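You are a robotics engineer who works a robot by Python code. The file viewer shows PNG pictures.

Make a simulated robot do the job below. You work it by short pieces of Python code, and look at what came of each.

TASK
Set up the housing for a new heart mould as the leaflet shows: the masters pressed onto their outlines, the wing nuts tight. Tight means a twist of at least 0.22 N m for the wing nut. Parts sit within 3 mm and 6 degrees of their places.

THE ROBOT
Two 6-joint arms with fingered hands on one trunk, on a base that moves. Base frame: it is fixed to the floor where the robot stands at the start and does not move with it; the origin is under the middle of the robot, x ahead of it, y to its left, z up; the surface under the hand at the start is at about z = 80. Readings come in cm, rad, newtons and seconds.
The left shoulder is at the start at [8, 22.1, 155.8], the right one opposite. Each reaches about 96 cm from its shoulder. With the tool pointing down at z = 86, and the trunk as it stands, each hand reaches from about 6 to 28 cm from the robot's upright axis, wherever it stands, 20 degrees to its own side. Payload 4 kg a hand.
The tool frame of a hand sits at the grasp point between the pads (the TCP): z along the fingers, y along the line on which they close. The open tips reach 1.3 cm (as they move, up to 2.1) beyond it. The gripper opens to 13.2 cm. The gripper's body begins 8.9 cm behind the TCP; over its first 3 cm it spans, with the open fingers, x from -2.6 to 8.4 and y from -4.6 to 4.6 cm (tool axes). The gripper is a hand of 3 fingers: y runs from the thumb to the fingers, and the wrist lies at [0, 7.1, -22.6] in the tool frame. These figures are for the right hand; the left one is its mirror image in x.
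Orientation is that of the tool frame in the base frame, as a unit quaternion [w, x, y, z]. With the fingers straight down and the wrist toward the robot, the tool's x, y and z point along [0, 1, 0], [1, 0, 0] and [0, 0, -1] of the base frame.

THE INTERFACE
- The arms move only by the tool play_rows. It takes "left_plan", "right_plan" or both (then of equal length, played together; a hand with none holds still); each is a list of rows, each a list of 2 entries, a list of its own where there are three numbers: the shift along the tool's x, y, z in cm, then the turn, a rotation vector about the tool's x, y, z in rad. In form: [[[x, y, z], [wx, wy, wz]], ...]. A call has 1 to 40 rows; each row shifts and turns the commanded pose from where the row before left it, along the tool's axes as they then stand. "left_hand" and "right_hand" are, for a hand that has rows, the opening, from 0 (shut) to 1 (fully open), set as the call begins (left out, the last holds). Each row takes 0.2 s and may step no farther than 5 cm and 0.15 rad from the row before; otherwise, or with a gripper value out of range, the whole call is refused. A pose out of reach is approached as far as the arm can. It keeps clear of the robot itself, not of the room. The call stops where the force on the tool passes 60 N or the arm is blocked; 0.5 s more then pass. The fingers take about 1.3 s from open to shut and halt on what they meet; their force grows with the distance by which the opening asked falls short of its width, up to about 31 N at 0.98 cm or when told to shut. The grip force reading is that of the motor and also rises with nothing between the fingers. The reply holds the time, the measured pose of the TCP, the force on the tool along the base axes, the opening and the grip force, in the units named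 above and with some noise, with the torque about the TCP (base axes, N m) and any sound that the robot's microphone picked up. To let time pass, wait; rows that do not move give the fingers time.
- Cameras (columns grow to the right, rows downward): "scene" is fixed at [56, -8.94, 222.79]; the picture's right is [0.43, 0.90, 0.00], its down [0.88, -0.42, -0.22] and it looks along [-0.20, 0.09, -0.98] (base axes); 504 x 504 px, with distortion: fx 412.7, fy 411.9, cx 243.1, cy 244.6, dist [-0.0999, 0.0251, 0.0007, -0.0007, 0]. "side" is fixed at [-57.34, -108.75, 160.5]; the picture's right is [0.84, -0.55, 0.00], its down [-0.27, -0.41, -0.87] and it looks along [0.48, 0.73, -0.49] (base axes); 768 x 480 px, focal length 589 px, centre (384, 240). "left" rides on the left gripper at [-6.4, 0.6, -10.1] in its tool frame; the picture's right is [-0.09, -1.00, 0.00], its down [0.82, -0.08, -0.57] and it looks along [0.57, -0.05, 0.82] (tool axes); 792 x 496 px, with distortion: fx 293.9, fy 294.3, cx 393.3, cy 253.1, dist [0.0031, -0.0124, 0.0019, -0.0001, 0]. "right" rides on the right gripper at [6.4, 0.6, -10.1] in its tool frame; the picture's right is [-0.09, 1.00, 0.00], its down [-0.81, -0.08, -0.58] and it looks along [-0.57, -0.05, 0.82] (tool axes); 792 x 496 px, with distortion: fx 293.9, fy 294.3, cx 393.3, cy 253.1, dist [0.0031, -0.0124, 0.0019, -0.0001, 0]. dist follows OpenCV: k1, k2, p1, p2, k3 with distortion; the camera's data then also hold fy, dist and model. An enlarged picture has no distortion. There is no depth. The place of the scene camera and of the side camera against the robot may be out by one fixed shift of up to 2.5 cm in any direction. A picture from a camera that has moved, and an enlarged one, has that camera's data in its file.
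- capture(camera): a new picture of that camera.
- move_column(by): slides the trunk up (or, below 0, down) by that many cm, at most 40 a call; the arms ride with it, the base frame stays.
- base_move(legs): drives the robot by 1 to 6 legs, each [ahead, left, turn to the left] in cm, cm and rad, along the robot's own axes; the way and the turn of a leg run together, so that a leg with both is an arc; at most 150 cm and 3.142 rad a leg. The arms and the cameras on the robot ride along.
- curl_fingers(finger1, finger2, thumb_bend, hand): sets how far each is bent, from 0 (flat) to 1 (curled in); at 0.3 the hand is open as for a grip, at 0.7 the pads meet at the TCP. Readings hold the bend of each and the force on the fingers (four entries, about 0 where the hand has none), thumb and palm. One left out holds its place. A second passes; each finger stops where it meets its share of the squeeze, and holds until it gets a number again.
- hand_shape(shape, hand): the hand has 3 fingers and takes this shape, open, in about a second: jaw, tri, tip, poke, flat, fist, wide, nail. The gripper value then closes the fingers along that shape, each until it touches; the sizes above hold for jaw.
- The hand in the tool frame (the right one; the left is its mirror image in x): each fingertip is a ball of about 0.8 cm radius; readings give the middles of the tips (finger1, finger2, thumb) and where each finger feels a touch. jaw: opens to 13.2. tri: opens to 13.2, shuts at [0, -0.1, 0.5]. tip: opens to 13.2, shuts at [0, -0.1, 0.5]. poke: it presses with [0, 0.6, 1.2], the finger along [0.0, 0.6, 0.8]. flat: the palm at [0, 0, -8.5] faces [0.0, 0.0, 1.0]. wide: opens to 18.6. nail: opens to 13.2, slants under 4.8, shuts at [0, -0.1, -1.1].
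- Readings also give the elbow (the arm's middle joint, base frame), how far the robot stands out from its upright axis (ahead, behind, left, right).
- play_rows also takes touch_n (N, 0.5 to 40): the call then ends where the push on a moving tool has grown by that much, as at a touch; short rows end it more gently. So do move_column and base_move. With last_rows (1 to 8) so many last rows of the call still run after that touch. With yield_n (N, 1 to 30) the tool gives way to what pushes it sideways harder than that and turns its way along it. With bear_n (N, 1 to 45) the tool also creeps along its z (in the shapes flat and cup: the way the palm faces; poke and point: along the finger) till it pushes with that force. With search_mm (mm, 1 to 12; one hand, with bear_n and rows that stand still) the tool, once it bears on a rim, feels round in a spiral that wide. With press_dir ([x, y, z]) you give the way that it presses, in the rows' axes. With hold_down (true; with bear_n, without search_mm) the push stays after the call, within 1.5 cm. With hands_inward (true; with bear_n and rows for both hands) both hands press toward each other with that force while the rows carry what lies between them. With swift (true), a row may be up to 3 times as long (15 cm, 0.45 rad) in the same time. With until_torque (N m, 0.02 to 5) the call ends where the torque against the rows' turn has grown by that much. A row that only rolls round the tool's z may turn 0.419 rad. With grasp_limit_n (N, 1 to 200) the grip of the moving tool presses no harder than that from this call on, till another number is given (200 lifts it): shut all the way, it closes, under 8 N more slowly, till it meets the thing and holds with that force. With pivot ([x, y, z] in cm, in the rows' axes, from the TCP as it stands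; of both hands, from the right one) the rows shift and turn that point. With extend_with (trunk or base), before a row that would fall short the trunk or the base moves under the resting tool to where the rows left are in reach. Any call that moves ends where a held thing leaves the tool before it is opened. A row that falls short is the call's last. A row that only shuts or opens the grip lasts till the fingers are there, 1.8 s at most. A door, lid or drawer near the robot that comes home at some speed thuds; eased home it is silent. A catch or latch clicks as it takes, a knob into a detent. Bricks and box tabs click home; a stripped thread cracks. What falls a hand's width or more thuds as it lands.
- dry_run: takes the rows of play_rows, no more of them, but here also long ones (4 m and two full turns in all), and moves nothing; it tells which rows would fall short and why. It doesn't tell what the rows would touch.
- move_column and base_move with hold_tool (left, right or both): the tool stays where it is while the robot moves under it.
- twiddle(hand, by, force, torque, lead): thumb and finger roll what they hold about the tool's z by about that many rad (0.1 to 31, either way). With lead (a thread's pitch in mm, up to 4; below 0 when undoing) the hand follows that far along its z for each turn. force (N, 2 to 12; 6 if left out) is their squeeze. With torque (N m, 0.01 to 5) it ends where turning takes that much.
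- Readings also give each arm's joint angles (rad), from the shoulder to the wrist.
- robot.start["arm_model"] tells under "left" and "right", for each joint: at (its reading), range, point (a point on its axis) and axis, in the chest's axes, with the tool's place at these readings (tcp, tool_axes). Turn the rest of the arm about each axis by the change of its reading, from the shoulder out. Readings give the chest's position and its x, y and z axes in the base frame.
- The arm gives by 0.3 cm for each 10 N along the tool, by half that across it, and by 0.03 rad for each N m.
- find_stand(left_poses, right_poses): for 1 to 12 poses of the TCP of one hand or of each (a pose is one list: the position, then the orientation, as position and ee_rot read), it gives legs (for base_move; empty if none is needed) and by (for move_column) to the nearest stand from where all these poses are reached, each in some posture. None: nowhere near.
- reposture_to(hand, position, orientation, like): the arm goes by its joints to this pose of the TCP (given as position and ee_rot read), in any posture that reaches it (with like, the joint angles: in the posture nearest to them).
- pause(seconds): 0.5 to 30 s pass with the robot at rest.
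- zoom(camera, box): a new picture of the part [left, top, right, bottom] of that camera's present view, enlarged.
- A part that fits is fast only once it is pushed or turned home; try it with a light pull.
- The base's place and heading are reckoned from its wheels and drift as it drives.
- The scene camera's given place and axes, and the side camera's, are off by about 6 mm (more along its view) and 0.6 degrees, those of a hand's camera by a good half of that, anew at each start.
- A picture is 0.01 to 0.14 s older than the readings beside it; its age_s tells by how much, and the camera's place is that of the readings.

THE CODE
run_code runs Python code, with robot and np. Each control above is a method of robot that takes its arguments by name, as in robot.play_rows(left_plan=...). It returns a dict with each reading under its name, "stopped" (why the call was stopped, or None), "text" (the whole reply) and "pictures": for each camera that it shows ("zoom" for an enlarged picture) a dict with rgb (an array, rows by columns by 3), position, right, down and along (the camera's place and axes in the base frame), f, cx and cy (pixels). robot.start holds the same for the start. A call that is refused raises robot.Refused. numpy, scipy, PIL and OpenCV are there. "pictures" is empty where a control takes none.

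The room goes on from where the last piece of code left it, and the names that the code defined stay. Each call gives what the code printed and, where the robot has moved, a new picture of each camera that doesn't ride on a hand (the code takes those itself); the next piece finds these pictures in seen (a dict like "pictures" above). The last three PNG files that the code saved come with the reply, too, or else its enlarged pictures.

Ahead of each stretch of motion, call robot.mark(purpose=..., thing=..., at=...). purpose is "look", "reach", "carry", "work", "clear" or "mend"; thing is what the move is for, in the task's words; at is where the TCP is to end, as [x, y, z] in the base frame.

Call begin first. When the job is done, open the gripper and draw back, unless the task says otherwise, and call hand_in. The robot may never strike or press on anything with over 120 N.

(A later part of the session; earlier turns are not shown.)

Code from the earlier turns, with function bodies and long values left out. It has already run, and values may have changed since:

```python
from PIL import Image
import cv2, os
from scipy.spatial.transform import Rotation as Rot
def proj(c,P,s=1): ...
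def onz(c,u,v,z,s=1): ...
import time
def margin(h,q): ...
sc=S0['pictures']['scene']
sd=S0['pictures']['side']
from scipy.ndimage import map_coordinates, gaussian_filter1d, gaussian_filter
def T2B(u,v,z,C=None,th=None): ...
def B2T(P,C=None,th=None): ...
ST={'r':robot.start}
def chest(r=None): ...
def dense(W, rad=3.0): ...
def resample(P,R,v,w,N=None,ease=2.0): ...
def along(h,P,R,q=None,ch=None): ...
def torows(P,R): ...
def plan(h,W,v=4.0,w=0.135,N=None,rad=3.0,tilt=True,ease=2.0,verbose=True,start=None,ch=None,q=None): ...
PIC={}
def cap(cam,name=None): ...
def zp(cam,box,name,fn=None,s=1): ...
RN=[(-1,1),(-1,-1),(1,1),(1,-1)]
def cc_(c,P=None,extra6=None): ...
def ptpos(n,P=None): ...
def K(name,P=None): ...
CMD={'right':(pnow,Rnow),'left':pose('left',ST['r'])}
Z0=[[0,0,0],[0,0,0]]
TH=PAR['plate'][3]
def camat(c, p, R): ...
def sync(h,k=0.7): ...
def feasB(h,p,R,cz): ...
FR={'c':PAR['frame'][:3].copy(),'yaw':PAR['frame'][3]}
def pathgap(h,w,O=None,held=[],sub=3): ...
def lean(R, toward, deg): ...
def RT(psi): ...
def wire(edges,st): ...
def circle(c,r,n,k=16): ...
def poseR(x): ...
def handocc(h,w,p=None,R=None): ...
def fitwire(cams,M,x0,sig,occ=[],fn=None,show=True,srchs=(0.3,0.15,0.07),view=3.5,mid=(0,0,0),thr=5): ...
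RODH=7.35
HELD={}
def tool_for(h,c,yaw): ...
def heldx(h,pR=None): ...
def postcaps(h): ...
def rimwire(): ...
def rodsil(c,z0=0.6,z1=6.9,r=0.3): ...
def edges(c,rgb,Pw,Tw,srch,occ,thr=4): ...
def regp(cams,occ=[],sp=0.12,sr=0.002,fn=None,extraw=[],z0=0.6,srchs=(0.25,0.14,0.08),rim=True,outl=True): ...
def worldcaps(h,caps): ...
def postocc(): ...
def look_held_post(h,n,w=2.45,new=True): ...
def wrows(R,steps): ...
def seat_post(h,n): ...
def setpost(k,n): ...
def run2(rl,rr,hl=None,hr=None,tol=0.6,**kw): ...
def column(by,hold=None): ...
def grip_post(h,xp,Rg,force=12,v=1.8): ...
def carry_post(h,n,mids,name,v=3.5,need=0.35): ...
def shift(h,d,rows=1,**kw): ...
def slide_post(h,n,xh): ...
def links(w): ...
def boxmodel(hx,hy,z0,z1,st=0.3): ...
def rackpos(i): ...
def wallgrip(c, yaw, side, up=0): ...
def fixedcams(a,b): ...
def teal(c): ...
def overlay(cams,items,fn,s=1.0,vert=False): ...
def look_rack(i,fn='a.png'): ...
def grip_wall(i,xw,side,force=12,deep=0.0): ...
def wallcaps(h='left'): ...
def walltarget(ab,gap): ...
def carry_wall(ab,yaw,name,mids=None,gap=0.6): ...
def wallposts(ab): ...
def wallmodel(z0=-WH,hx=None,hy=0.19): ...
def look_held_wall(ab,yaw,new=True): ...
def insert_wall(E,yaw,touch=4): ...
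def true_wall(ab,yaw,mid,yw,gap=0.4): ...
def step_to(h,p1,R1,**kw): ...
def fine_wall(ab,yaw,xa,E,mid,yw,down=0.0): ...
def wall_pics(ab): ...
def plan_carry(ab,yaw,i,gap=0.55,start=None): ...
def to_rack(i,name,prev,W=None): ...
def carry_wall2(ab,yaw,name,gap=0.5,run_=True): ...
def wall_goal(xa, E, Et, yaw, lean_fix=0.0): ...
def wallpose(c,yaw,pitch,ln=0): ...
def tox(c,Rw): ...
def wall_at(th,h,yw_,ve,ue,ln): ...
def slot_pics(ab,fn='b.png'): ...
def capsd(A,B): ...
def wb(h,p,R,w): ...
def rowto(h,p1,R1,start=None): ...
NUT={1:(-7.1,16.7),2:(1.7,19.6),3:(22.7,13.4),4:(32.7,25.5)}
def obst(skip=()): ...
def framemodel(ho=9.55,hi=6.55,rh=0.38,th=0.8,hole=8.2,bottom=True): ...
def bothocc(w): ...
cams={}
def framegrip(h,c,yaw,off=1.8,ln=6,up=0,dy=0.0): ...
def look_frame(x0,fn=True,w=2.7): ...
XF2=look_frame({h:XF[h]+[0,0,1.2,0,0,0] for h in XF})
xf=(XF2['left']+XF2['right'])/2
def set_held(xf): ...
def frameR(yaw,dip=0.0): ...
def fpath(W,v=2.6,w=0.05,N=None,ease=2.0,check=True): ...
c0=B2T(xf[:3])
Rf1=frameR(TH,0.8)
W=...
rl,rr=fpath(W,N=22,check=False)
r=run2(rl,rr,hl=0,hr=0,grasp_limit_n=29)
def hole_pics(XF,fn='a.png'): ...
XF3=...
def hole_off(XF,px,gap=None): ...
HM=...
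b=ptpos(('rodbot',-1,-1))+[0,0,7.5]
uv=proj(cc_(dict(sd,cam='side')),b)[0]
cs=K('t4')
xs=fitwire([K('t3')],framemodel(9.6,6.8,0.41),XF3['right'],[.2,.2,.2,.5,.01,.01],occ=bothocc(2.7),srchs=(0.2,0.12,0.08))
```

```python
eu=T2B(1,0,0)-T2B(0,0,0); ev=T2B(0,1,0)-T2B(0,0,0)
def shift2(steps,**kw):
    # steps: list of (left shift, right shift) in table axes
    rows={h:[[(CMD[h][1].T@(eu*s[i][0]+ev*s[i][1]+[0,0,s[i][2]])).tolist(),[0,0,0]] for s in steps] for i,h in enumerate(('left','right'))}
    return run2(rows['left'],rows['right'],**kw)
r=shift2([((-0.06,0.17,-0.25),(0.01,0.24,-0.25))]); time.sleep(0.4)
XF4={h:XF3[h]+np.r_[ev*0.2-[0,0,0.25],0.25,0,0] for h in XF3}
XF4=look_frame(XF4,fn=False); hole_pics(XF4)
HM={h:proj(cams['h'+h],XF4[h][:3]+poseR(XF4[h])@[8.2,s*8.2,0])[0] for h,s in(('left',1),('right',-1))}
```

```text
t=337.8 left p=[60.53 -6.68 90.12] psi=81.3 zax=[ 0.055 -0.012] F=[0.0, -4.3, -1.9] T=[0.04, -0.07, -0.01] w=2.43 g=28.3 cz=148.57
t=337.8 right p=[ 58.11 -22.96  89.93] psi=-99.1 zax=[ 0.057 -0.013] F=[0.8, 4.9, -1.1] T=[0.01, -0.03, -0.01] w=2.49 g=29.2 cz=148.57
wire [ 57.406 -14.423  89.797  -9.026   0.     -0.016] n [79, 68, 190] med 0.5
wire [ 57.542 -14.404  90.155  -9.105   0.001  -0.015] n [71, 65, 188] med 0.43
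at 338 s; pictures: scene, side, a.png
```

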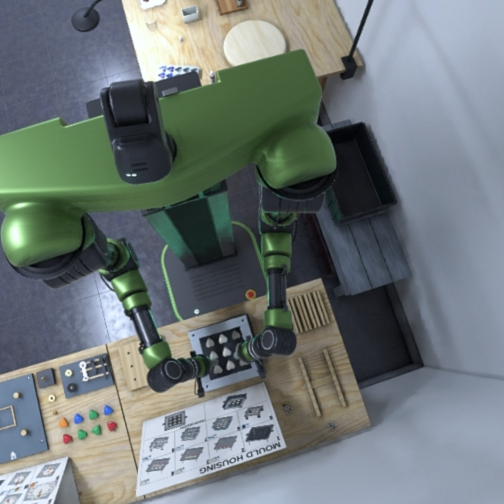

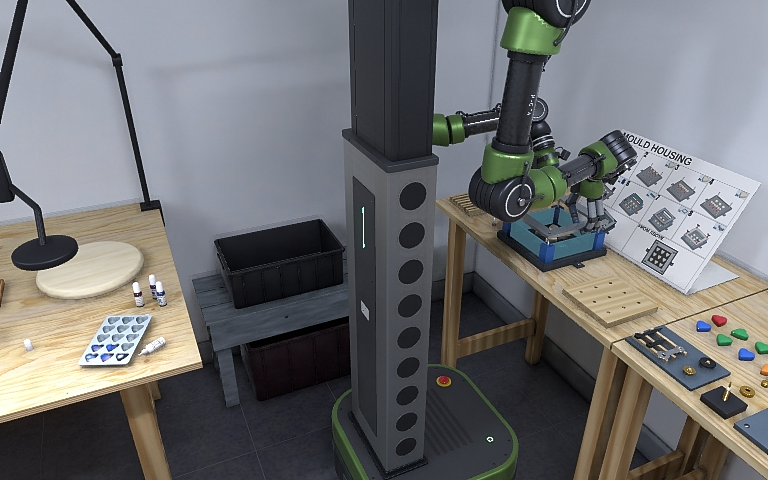

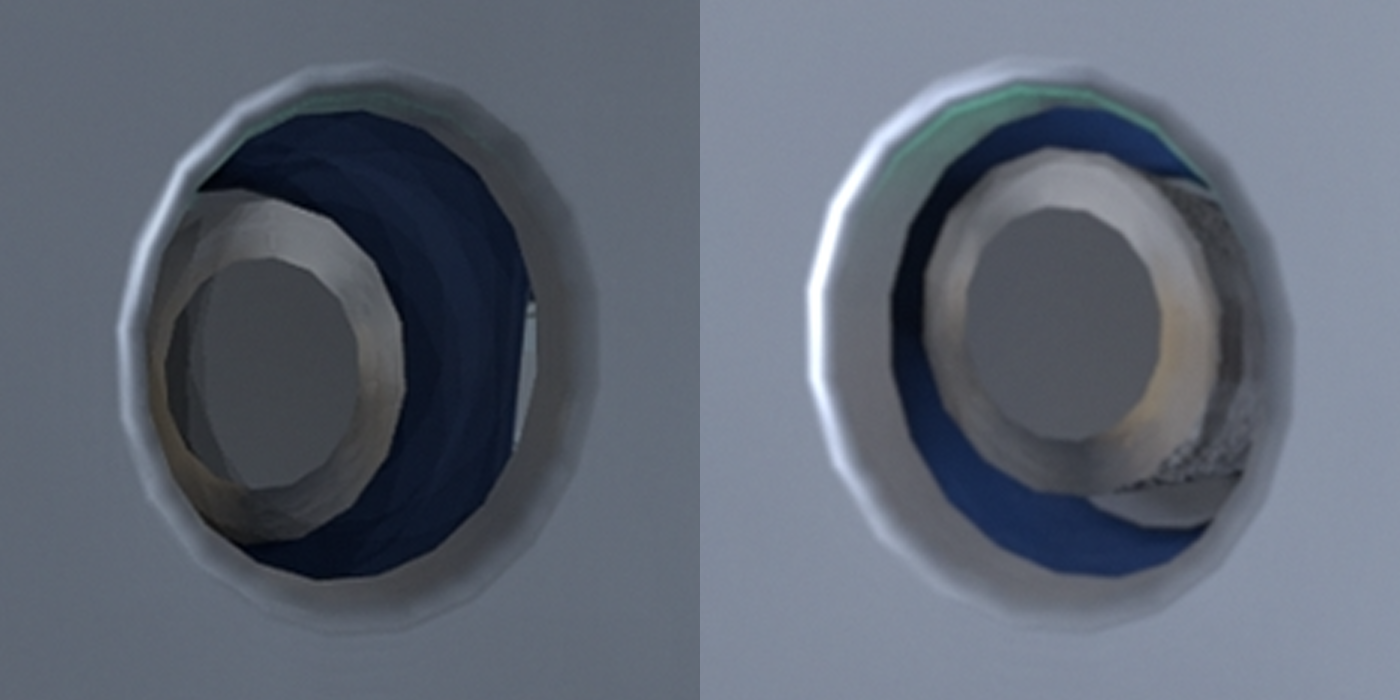

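```python
o=hole_off(XF4,{'left':((343,344),(263,374)),'right':((1083,341),(1063,323))})
zp('side',[uv[0]-24,uv[1]-15,uv[0]+24,uv[1]+15],'t4'); cs=K('t4')
uv2=proj(cc_(dict(sd,cam='side')),T2B(0,0,87))[0]; zp('side',[uv2[0]-64,uv2[1]-40,uv2[0]+64,uv2[1]+40],'t3')
xs2=fitwire([K('t3'),cs],framemodel(9.6,6.8,0.41),xs+np.r_[ev*0.12-[0,0,0.25],0,0,0],[.2,.2,.2,.5,.01,.01],occ=bothocc(2.7),srchs=(0.2,0.12,0.08))
print([B2T(xs2[:3]+poseR(xs2)@[a*8.2,b*8.2,-0.8]).round(2) for a,b in((1,1),(1,-1),(-1,1),(-1,-1))])
uv3=proj(cc_(dict(sc,cam='scene')),T2B(-8.2,0,89))[0]; zp('scene',[uv3[0]-42,uv3[1]-42,uv3[0]+42,uv3[1]+42],'t5'); Image.fromarray(PIC['t5']['rgb']).resize((1260,1260),Image.BICUBIC).save('b.png')
```

```text
left rod minus hole (u,v,z) [-0.059  0.135 -0.438] rod at [ 8.14  8.42 88.71]
right rod minus hole (u,v,z) [ 0.042  0.083 -0.488] rod at [ 8.31 -7.96 88.96]
wire [ 57.499 -14.49   90.043  -9.208  -0.003  -0.02 ] n [372, 180] med 0.63
[array([ 8.33,  8.23, 89.41]), array([ 8.22, -8.17, 89.41]), array([-8.07,  8.34, 89.07]), array([-8.18, -8.06, 89.07])]
at 338 s; pictures: b.png
```

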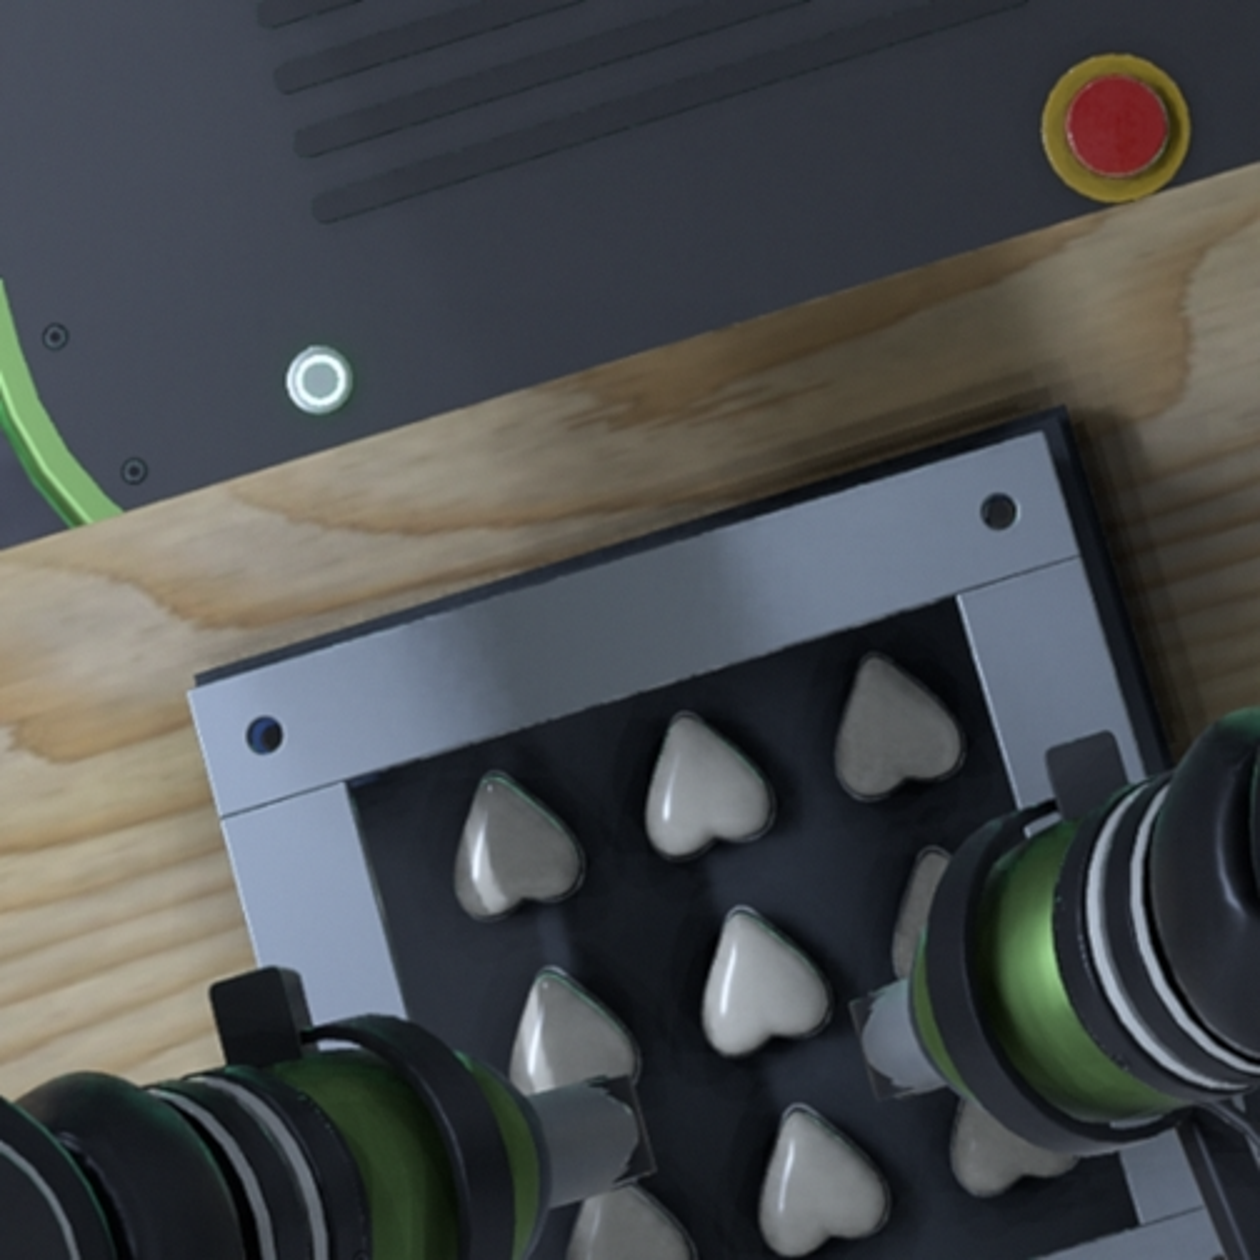

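```python
z0={h:CMD[h][0][2] for h in('left','right')}
st=[((-0.02,0.06,-0.06),(0.01,0.08,-0.06))]+[((0,0,-s),(0,0,-s)) for s in(0.12,0.15,0.2,0.25,0.35,0.4,0.4,0.3,0.2,0.15,0.12,0.1,0.1,0.1)]
r=shift2(st,touch_n=5); print([round(z0[h]-CMD[h][0][2],2) for h in z0],r['stopped'])
zp('side',[uv2[0]-64,uv2[1]-34,uv2[0]+64,uv2[1]+46],'t3'); Image.fromarray(PIC['t3']['rgb']).resize((1229,768),Image.BICUBIC).save('c.png')
Image.fromarray(np.vstack([cap(h)['rgb'] for h in('left','right')])).save('b.png')
```

```text
["stopped in row 15 (right hand): the force on the tool changed by as much as was asked; the commanded pose now lies on the row's line, as far along as the tool got"]
t=341.6 left p=[60.61 -6.54 87.35] psi=81.2 zax=[ 0.055 -0.012] F=[0.0, -1.5, 2.2] T=[0.02, -0.02, 0.03] w=2.43 g=28.7 cz=148.37
t=341.6 right p=[ 58.1  -22.84  87.31] psi=-99.2 zax=[ 0.057 -0.013] F=[0.4, 1.0, 2.2] T=[-0.05, 0.01, 0.01] w=2.5 g=29.0 cz=148.37
[np.float64(2.78), np.float64(2.78)] stopped in row 15 (right hand): the force on the tool changed by as much as was asked; the commanded pose now lies on the row's line, as far along as the tool got
at 342 s; pictures: scene, side, c.png, b.png
```

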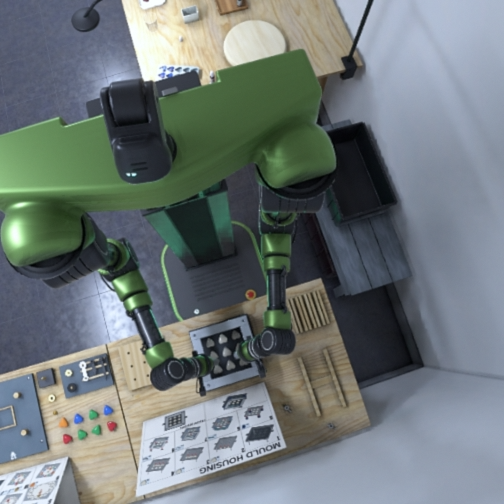

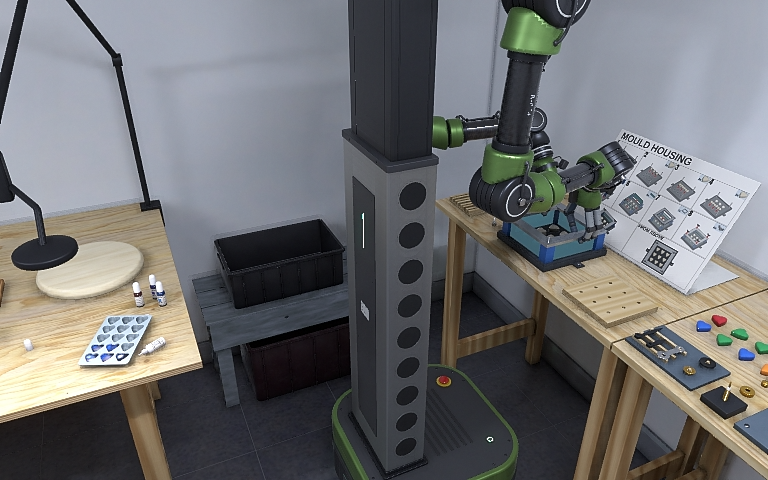

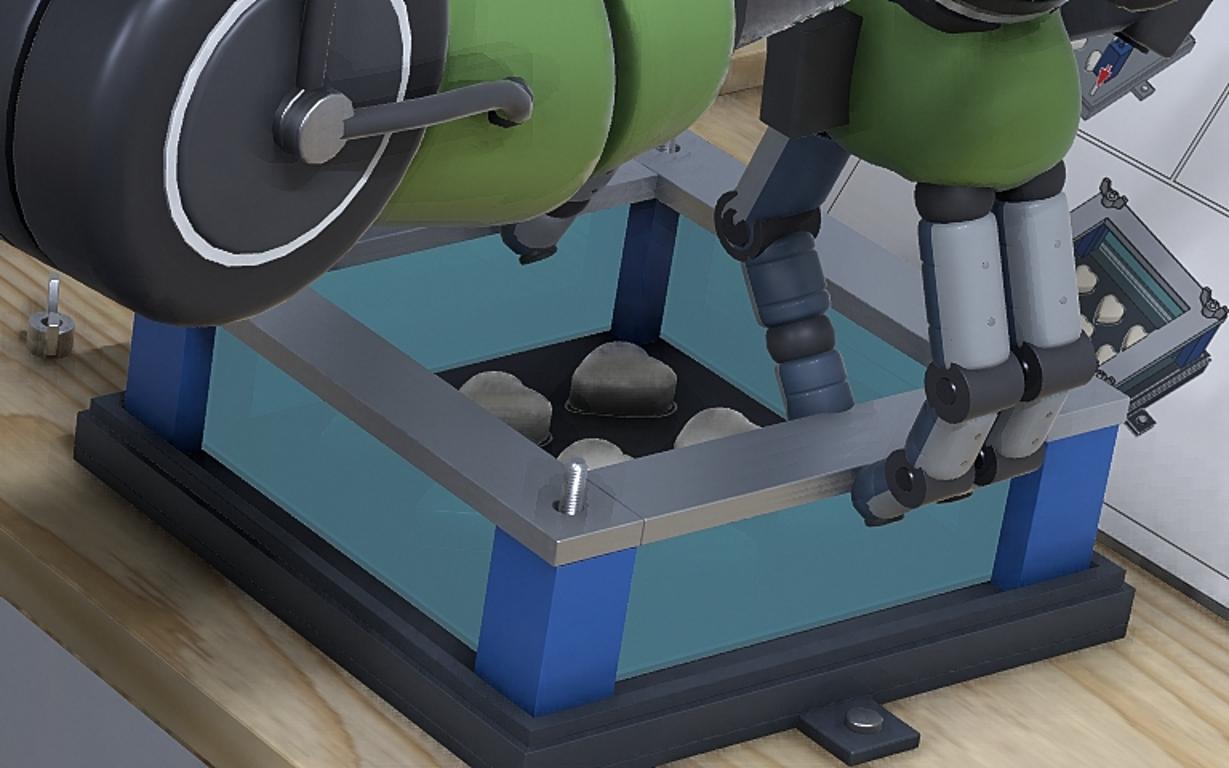

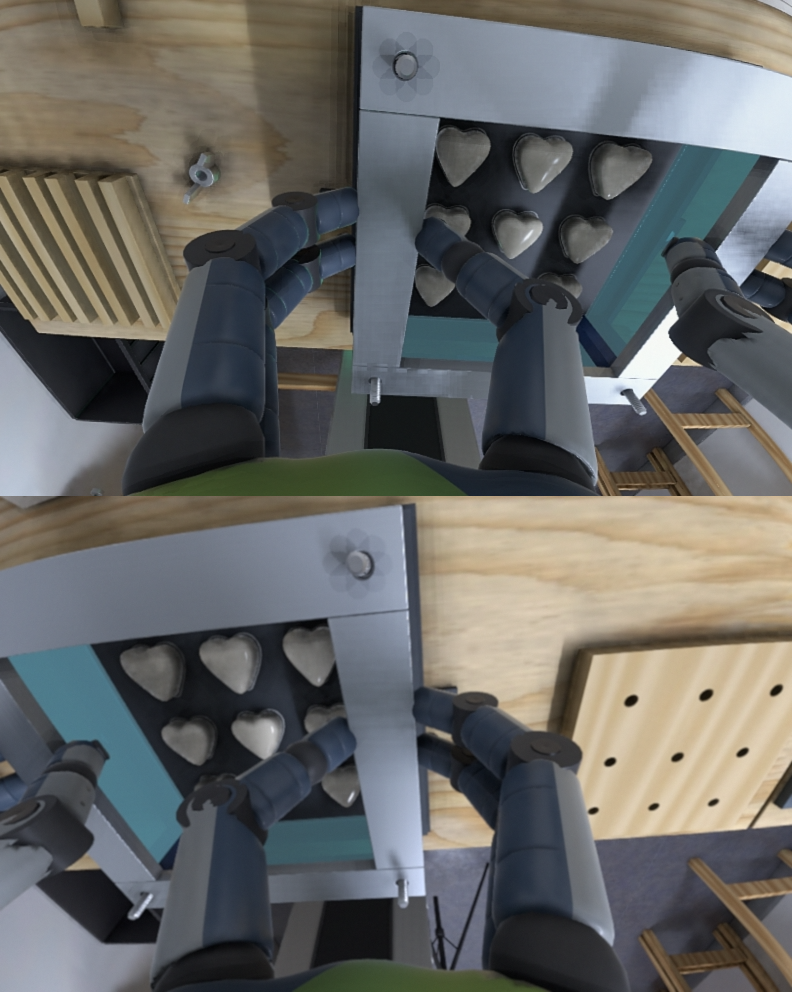

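```python
def marg(h,p,R,cz):
    s=feasB(h,p,R,cz); return -9 if 'far' in s else float(s.split(':')[1].split('/')[0])
for cz in(148.4,156,158.2):
    print('cz',cz)
    for n in RN:
        b=B2T(ptpos(('rodbot',)+n)); print('  ',n,' '.join(f"{ps}:{marg('left',T2B(b[0],b[1],90.3),RT(ps),cz):.2f}" for ps in range(165,-211,-25)))
NY={1:56,2:-29.5,3:29,4:54}
for k in NUT:
    print(k,[(round(ps),[feasB('left',T2B(*NUT[k],81.5),RT(ps),cz) for cz in(148.4,156,158.2)]) for ps in(NY[k]+90,NY[k]-90)])
Image.fromarray(robot.start['pictures']['left']['rgb']).save('a.png') if 'left' in robot.start['pictures'] else print(robot.start['pictures'].keys())
print([k for k in PIC])
```

```text
cz 148.4
   (-1, 1) 165:0.41 140:-0.09 115:0.42 90:0.46 65:0.30 40:0.03 15:-0.20 -10:-0.36 -35:-0.43 -60:-0.39 -85:-0.25 -110:-0.04 -135:0.22 -160:0.47 -185:0.42 -210:0.10
   (-1, -1) 165:0.70 140:0.28 115:0.03 90:0.58 65:0.55 40:0.28 15:0.02 -10:-0.19 -35:-0.34 -60:-0.38 -85:-0.32 -110:-0.16 -135:0.06 -160:0.33 -185:0.60 -210:0.50
   (1, 1) 165:0.07 140:0.24 115:0.73 90:0.46 65:0.19 40:-0.05 15:-0.24 -10:-0.35 -35:-0.35 -60:-0.25 -85:-0.07 -110:0.17 -135:0.43 -160:0.70 -185:0.30 -210:0.01
   (1, -1) 165:0.46 140:-0.10 115:0.40 90:0.70 65:0.45 40:0.21 15:-0.00 -10:-0.15 -35:-0.22 -60:-0.19 -85:-0.09 -110:0.09 -135:0.32 -160:0.58 -185:0.65 -210:0.13
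cz 156
   (-1, 1) 165:0.60 140:-0.08 115:0.65 90:0.69 65:0.47 40:0.20 15:-0.01 -10:-0.15 -35:-0.21 -60:-0.18 -85:-0.05 -110:0.14 -135:0.39 -160:0.69 -185:0.66 -210:0.15
   (-1, -1) 165:0.70 140:0.36 115:0.07 90:0.70 65:0.73 40:0.45 15:0.20 -10:0.01 -35:-0.12 -60:-0.15 -85:-0.10 -110:0.04 -135:0.24 -160:0.50 -185:0.68 -210:0.60
   (1, 1) 165:0.11 140:0.31 115:0.87 90:0.63 65:0.37 40:0.14 15:-0.03 -10:-0.12 -35:-0.12 -60:-0.04 -85:0.12 -110:0.34 -135:0.61 -160:0.89 -185:0.38 -210:0.04
   (1, -1) 165:0.56 140:-0.10 115:0.49 90:0.89 65:0.63 40:0.40 15:0.22 -10:0.13 -35:0.10 -60:0.11 -85:0.16 -110:0.30 -135:0.51 -160:0.76 -185:0.78 -210:0.18
cz 158.2
   (-1, 1) 165:0.63 140:-0.08 115:0.70 90:0.76 65:0.52 40:0.25 15:0.05 -10:-0.09 -35:-0.15 -60:-0.11 -85:0.00 -110:0.19 -135:0.44 -160:0.74 -185:0.72 -210:0.17
   (-1, -1) 165:0.70 140:0.39 115:0.08 90:0.73 65:0.78 40:0.50 15:0.26 -10:0.07 -35:-0.05 -60:-0.08 -85:-0.03 -110:0.10 -135:0.30 -160:0.55 -185:0.68 -210:0.64
   (1, 1) 165:0.12 140:0.34 115:0.91 90:0.69 65:0.42 40:0.20 15:0.04 -10:-0.04 -35:-0.05 -60:0.03 -85:0.18 -110:0.39 -135:0.66 -160:0.94 -185:0.41 -210:0.05
   (1, -1) 165:0.60 140:-0.10 115:0.53 90:0.95 65:0.69 40:0.46 15:0.31 -10:0.27 -35:-9.00 -60:0.18 -85:0.27 -110:0.37 -135:0.57 -160:0.81 -185:0.82 -210:0.20
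1 [(146, ['rel160:0.40/j5/e1.93', 'rel160:0.53/j5/e1.64', 'rel160:0.58/j5/e1.55']), (-34, ['rel-11:-0.16/j4/e1.68', 'rel-11:0.07/j4/e1.39', 'rel-11:0.14/j4/e1.29'])]
2 [(60, ['rel58:0.16/j4/e1.58', 'rel58:0.36/j4/e1.28', 'rel58:0.42/j4/e1.17']), (-120, ['rel-97:0.59/j4/e1.70', 'rel-97:0.76/j4/e1.41', 'rel-97:0.81/j4/e1.31'])]
3 [(119, ['rel125:0.96/j4/e1.07', 'rel125:0.53/j2/e0.57', 'rel125:far']), (-61, ['rel-44:far', 'rel-44:far', 'rel-44:far'])]
4 [(144, ['rel139:0.44/j2/e0.48', 'rel139:far', 'rel139:far']), (-36, ['rel-33:far', 'rel-33:far', 'rel-33:far'])]
['Lframe', 'Rb0', 'Rb0_tips', 'Rb0_board', 'Rb0_plate', 'plate', 'hearts', 'walls', 'frame', 's_plate', 's_hearts', 's_walls', 's_frame', 's_lh', 's_rh', 'c_rh', 's_leaf', 's_rh2', 's_lh2', 'L_tipF', 'L_tipT', 'Rb1_tips', 'Rb1_wide', 's_b1', 'Rb2_tips', 's_b2', 'Rb3_tips', 's_b3', 'Rb4_tips', 's_b4', 'Rp1_tips', 'Rp1_wide', 's_p1', 'Rp2_tips', 's_p2', 'Rp3_tips', 's_p3', 'tmp', 'tmp2', 't1', 't2', 't3', 'sc_p1', 'sc_p23', 's_post1', 's_lt', 'sc_lt', 'sc_corner', 's_corner', 'hearts_done', 'L1_tips', 'L1_wide', 'L2_wide', 't4', 'L3_wide', 's_rack', 'sc_posts', 's_posts', 't0', 'nA', 'nB', 'fleft', 'fright', 'top4', 'left0', 'left1', 'left2', 'right0', 'right1', 'right2', 'hleft', 'hright', 't5']
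at 342 s; pictures: a.png
```

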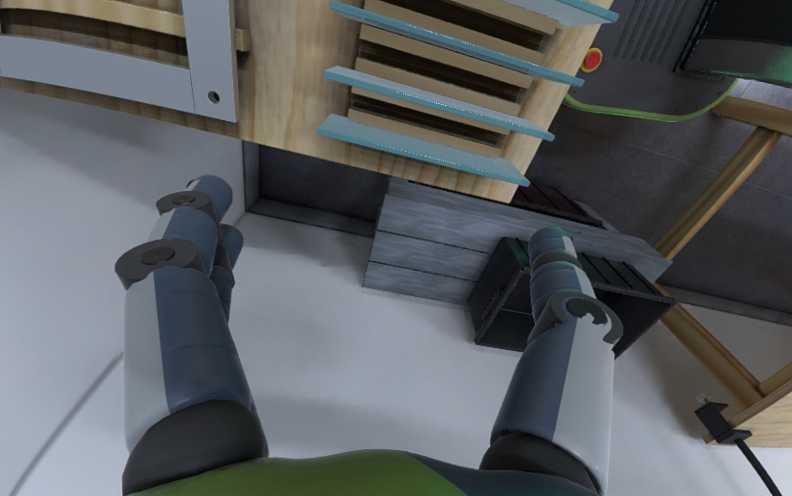

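```python
ims=[]
for nm in['s_walls','s_rack','s_posts','s_frame','s_post1','s_corner']:
    c=K(nm); uv=proj(c,T2B(1.7,19.6,81))[0]; print(nm,c['rgb'].shape,round(c['f']),uv.round(0))
c=K('s_posts'); 
def crop(c,P,hw,size=600):
    m=proj(c,P)[0]; s=size/2/(hw*c['f']/((np.array(P)-c['position'])@c['along'])); A=np.array([[s,0,size/2-s*m[0]],[0,s,size/2-s*m[1]]])
    d=dict(c); d.update(rgb=cv2.warpAffine(c['rgb'],A,(size,size),flags=cv2.INTER_CUBIC),f=c['f']*s,cx=c['cx']*s+A[0,2],cy=c['cy']*s+A[1,2]); return d
cs_=[crop(K(nm),T2B(1.7,19.6,81),2.6) for nm in('s_walls','s_rack')]+[crop(PIC['nA'],T2B(1.7,19.6,80.8),2.6)]
e=proj(camat(dict(cap('left'),cam='left'),*CMD['left']),T2B(1.7,19.6,81))[0]; nC=camat(zp('left',[e[0]-66,e[1]-41,e[0]+66,e[1]+42],'nC'),*CMD['left']); cs_.append(crop(nC,T2B(1.7,19.6,80.8),2.6))
Image.fromarray(np.vstack([np.hstack([c['rgb'] for c in cs_[:2]]),np.hstack([c['rgb'] for c in cs_[2:]])])).save('a.png')
```

```text
s_walls (480, 768, 3) 3535 [499. 344.]
s_rack (480, 768, 3) 6284 [780. 431.]
s_posts (480, 768, 3) 3535 [139. 104.]
s_frame (480, 768, 3) 3535 [139. 374.]
s_post1 (480, 768, 3) 7069 [-958. -332.]
s_corner (480, 768, 3) 3770 [ 468. -241.]
at 342 s; pictures: a.png
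```

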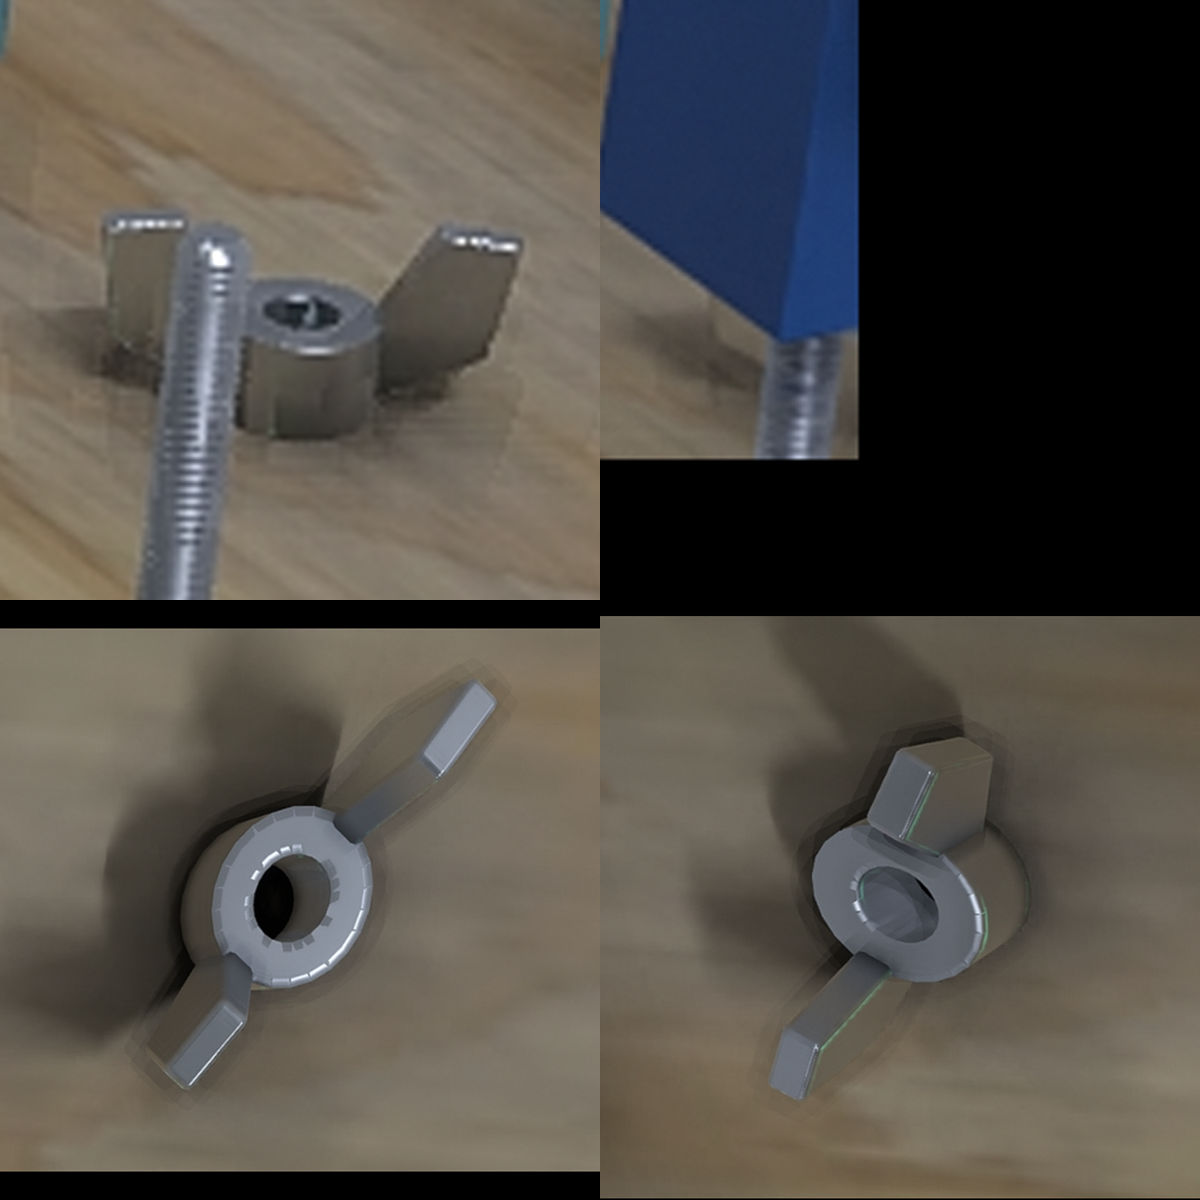

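```python
NR,NH,WT=0.62,0.8,0.12
WP=[(0.58,0.15),(1.62,0.55),(1.8,1.6),(1.12,1.62),(0.55,0.8)]
def nutmodel(WP=WP,NR=NR,NH=NH,rh=0.33):
    # origin: middle of the hub's underside; wings along x
    E=circle((0,0,NH),NR,(0,0,1),20)+circle((0,0,NH),rh,(0,0,1),12)
    a=np.linspace(0,2*np.pi,21)
    for i in range(20):
        m=(a[i]+a[i+1])/2; E.append(((NR*np.cos(a[i]),NR*np.sin(a[i]),0),(NR*np.cos(a[i+1]),NR*np.sin(a[i+1]),0),(np.cos(m),np.sin(m),-0.15),(0,0,-1)))
    for s in(1,-1):
        for i in range(4):
            (r0,z0),(r1,z1)=WP[i],WP[i+1]; n=np.array([s*(z1-z0),0,-(r1-r0)]); n/=np.linalg.norm(n)
            for y in(1,-1): E.append(((s*r0,y*WT,z0),(s*r1,y*WT,z1),n,(0,y,0)))
        E.append(((s*WP[2][0],-WT,WP[2][1]),(s*WP[2][0],WT,WP[2][1]),(0,0,1),(s,0,0)))
    return wire(E,0.12)
NUTM=nutmodel()
def nutfit(cs,x0,sig=[.3,.3,.3,8,.002,.002],occ=[],fn=None,srchs=(0.25,0.15,0.08,0.05),show=True):
    cs=[crop(c,np.array(x0[:3])+[0,0,0.8],2.6) for c in cs]
    cb=[dict(c,rgb=gaussian_filter(c['rgb'],(1.5,1.5,0))) for c in cs]
    x=fitwire(cb,NUTM,x0,sig,occ=occ,srchs=srchs,thr=2.5,show=show)
    if fn:
        ims=[]
        for c in cs: overlay([c],[(NUTM,x)],'tmp_.png'); ims.append(np.array(Image.open('tmp_.png')))
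        Image.fromarray(np.hstack(ims)).save(fn); os.remove('tmp_.png')
    return x
import os
x2=nutfit([K('s_walls')],np.r_[T2B(1.7,19.6,80.0),TH-29.5,0,0],sig=[.2,.2,.03,3,.002,.002],fn='a.png')
xA=nutfit([PIC['nA']],np.r_[T2B(1.7,19.6,79.8),TH-29.5,0,0],fn='b.png'); print(B2T(xA[:3]),xA[3]-TH)
xC=nutfit([nC],np.r_[T2B(1.7,19.6,79.8),TH-29.5,0,0],fn='c.png'); print(B2T(xC[:3]),xC[3]-TH)
```

```text
wire [ 62.163   4.568  80.002 -39.593   0.      0.   ] n [118] med 0.9
wire [ 62.145   4.612  79.969 -41.102   0.     -0.   ] n [112] med 0.71
[ 1.717 19.672 79.969] -32.27521724659644
wire [ 62.102   4.484  80.109 -40.507  -0.001   0.   ] n [102] med 0.86
[ 1.694 19.538 80.109] -31.680597114135534
at 342 s; pictures: a.png, b.png, c.png
```

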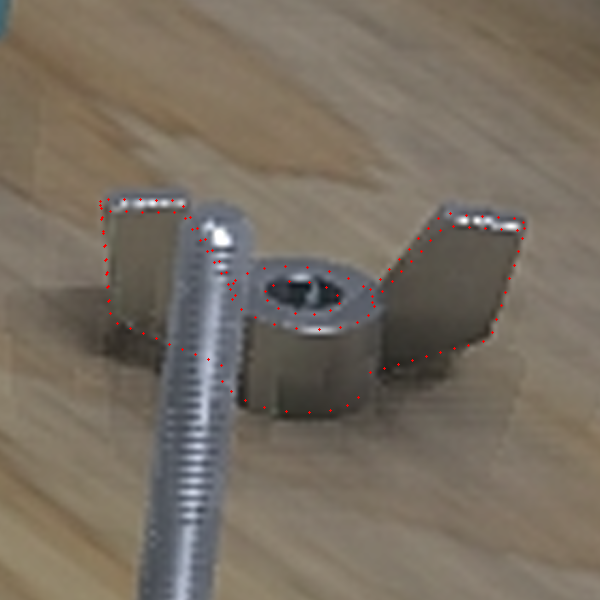

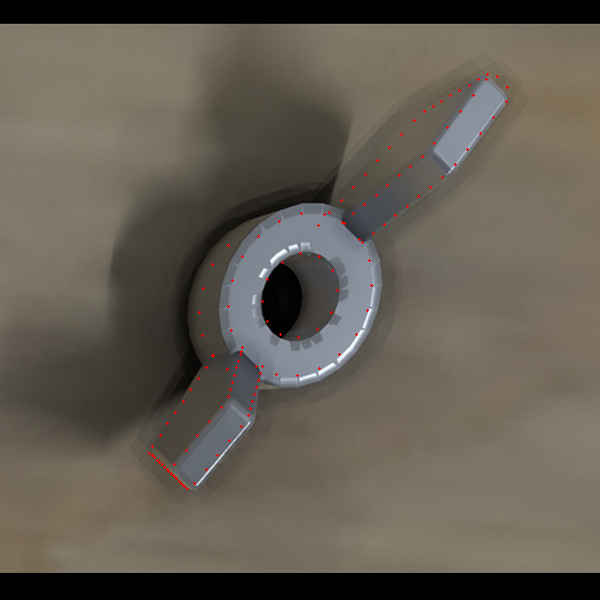

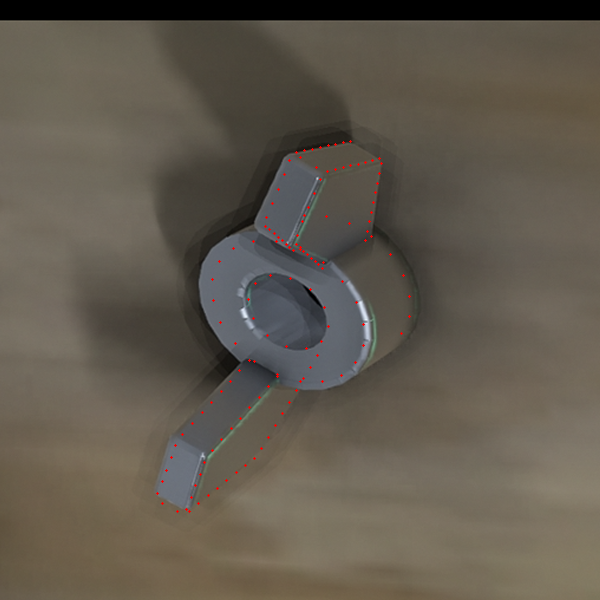

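```python
NR,WT=0.68,0.135; WP=[(0.62,0.12),(1.66,0.55),(1.83,1.63),(1.14,1.66),(0.58,0.8)]; NUTM=nutmodel(WP,NR,0.8,0.335)
FR['c']=T2B(0,0,87.41); FR['yaw']=TH; NUT[2]=(1.7,19.6); NY[2]=-32
def nutgrip(c,ps,up=0,ln=3,side=0):
    # c: middle of the nut's underside, ps: table yaw of the tool's y; ln: lean toward the thumb, side: toward the camera
    R=RT(ps)
    if ln: R=lean(R,ps+180,ln)
    if side: R=lean(R,ps-90,side)
    y=RT(ps)[:,1]
    return np.array(c)-y*0.245+[0,0,1.03+up]+R[:,1]*0.07-R[:,2]*0.45,R
pl,Rl=nutgrip(T2B(*NUT[2],80),NY[2]+90,up=2.3)
DZ=8.0; ch=(chest()[0]+[0,0,DZ],chest()[1])
sL=(CMD['left'][0]+[0,0,DZ],CMD['left'][1]); sR=(CMD['right'][0]+[0,0,DZ],CMD['right'][1])
robot.mark(purpose='clear',thing='top frame',at=sL[0].round(1).tolist())
r=run2([Z0],[Z0],hl=3.7/13.2,hr=3.7/13.2)
column(DZ)
sL=CMD['left']
rl=plan('left',[(T2B(1.7,19,93),Rl,6),(pl+[0,0,3],Rl,1.5),(pl,Rl)],N=12,start=sL); print(pathgap('left',3.0))
rr=plan('right',[(T2B(2,-25,97),CMD['right'][1],5),(T2B(3,-40,99),CMD['right'][1])],N=12,start=CMD['right']); print(pathgap('right',3.7))
robot.mark(purpose='reach',thing='first wing nut',at=(pl-[0,0,2.3]).round(1).tolist())
run2(rl,rr,hl=1.5/13.2); time.sleep(0.4); sync('left')
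def handzoom(P,name='t0',h='left',hw=66):
    e=proj(camat(dict(cap(h),cam=h),*CMD[h]),P)[0]; x0=min(max(0,e[0]-hw),792-2*hw); y0=min(max(0,e[1]-hw*0.626),496-2*hw*0.626)
    return camat(zp(h,[x0,y0,x0+2*hw,y0+2*hw*0.626],name),*CMD[h])
def sidezoom(P,name='t3',hw=64,cam='side'):
    uv=proj(cc_(dict(sd if cam=='side' else sc,cam=cam)),P)[0]; k=0.625 if cam=='side' else 1; zp(cam,[uv[0]-hw,uv[1]-hw*k,uv[0]+hw,uv[1]+hw*k],name); return K(name)
c=handzoom(T2B(*NUT[2],80.8)); xn=nutfit([c],np.r_[T2B(*NUT[2],79.85),TH+NY[2],0,0],occ=handocc('left',1.5),fn='a.png'); print(B2T(xn[:3]),xn[3]-TH)
cs=sidezoom(T2B(0,0,86)); Image.fromarray(cs['rgb']).resize((1229,768),Image.BICUBIC).save('c.png')
cT=sidezoom(T2B(0,0,87),'t5',44,'scene'); Image.fromarray(cT['rgb']).resize((1008,1008),Image.BICUBIC).save('b.png')
```

```text
t=343.7 left p=[60.31 -6.5  87.26] psi=81.2 zax=[ 0.053 -0.014] F=[-0.2, 0.2, -0.3] T=[0.02, 0.01, 0.01] w=3.75 g=0.2 cz=148.38
t=343.7 right p=[ 58.12 -22.86  87.18] psi=-99.2 zax=[ 0.057 -0.013] F=[0.8, -0.1, -0.1] T=[0.03, 0.02, -0.01] w=3.68 g=0.1 cz=148.38
t=345.4 left p=[60.53 -6.52 95.24] psi=81.2 zax=[ 0.053 -0.014] F=[-0.8, -0.2, 0.0] T=[0.04, 0.01, 0.0] w=3.75 g=0.2 cz=156.47
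t=345.4 right p=[ 58.19 -22.82  95.26] psi=-99.2 zax=[ 0.057 -0.013] F=[-0.5, -0.3, 0.2] T=[-0.02, -0.03, -0.02] w=3.68 g=0.1 cz=156.47
left rows 12 tilt 0.0 margins [1.56 0.95 0.72 2.18 0.16 1.19] ikerr 0.01 maxdq 0.11
{'nuts': (0.73, 12.0)}
right rows 12 tilt 12.6 margins [ 1.11  0.9   0.66  2.16 -0.11  1.3 ] ikerr 0.0 maxdq 0.12
{}
right hand would fall short: row 11, 12 (row 11: joint 5 at its end (1 is at the shoulder); short by 0.3 cm and 0.07 rad; no clear posture reaches the last pose from here; it does with the base -10.0 cm ahead and 0.0 to the left; it does with the tool turned by [-0.035, -0.262, 0.0] rad about the base axes; with extend_with the robot looks for a place from which the rows are in reach)
left fingertips at the last pose, as now bent (base frame): [[64.6, 5.6, 83.4], [62.8, 7.2, 83.4], [60.1, 2.3, 83.2]]
right fingertips at the last pose, as now bent (base frame): [[55.0, -57.3, 98.4], [52.6, -56.9, 98.2], [54.6, -51.8, 98.4]]
Traceback (most recent call last):
  File "code129", line 20, in <module>
    run2(rl,rr,hl=1.5/13.2); time.sleep(0.4); sync('left')
    ~~~~^^^^^^^^^^^^^^^^^^^
  File "code53", line 6, in run2
    if 'every row is in reach' not in t: print(t); raise Halt('dry')
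                                                   ^^^^^^^^^^^^^^^^^
Halt: dry
at 345 s; pictures: scene, side
```

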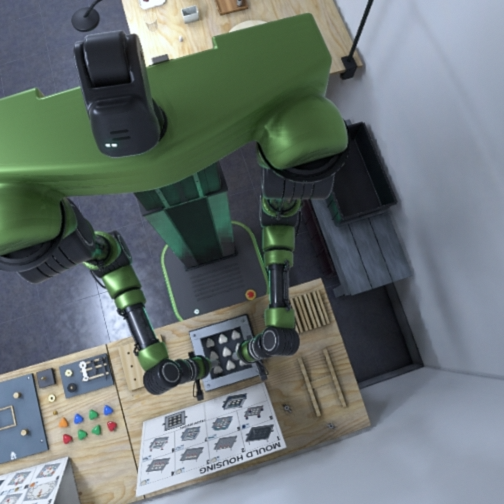

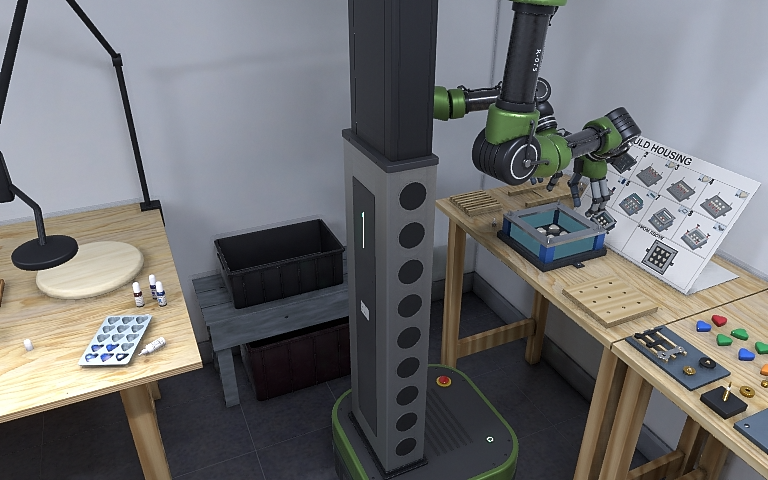

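```python
Rp=lean(RT(-115),150,10)
rr=plan('right',[(T2B(3,-25,96.5),lean(RT(-102),170,7),5),(T2B(6,-41,98),Rp)],N=12,start=CMD['right']); print(pathgap('right',3.7))
run2(rl,rr,hl=1.5/13.2); time.sleep(0.4); sync('left')
def handzoom(P,name='t0',h='left',hw=66):
    e=proj(camat(dict(cap(h),cam=h),*CMD[h]),P)[0]; x0=min(max(0,e[0]-hw),792-2*hw); y0=min(max(0,e[1]-hw*0.626),496-2*hw*0.626)
    return camat(zp(h,[x0,y0,x0+2*hw,y0+2*hw*0.626],name),*CMD[h])
def sidezoom(P,name='t3',hw=64,cam='side'):
    uv=proj(cc_(dict(sd if cam=='side' else sc,cam=cam)),P)[0]; k=0.625 if cam=='side' else 1; zp(cam,[uv[0]-hw,uv[1]-hw*k,uv[0]+hw,uv[1]+hw*k],name); return K(name)
c=handzoom(T2B(*NUT[2],80.8)); xn=nutfit([c],np.r_[T2B(*NUT[2],79.85),TH+NY[2],0,0],occ=handocc('left',1.5),fn='a.png'); print(B2T(xn[:3]),xn[3]-TH)
cs=sidezoom(T2B(0,0,86)); Image.fromarray(cs['rgb']).resize((1229,768),Image.BICUBIC).save('c.png')
cT=sidezoom(T2B(0,0,87),'t5',44,'scene'); Image.fromarray(cT['rgb']).resize((1008,1008),Image.BICUBIC).save('b.png')
```

```text
right rows 12 tilt 0.0 margins [1.11 0.89 0.65 2.15 0.26 1.3 ] ikerr 0.01 maxdq 0.11
{}
t=348.3 left p=[61.9   4.3  83.97] psi=49.0 zax=[0.035 0.047] F=[-0.2, -0.1, 0.2] T=[0.03, 0.02, -0.05] w=1.59 g=0.1 cz=156.46
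t=348.3 right p=[ 57.06 -56.05  97.85] psi=-124.0 zax=[ 0.136 -0.1  ] F=[0.0, 0.5, 0.3] T=[0.03, 0.02, -0.04] w=3.68 g=0.1 cz=156.46
wire [ 62.137   4.613  80.085 -40.788  -0.      0.   ] n [105] med 0.84
[ 1.709 19.671 80.085] -31.96143901726415
at 348 s; pictures: scene, side, a.png, c.png, b.png
```

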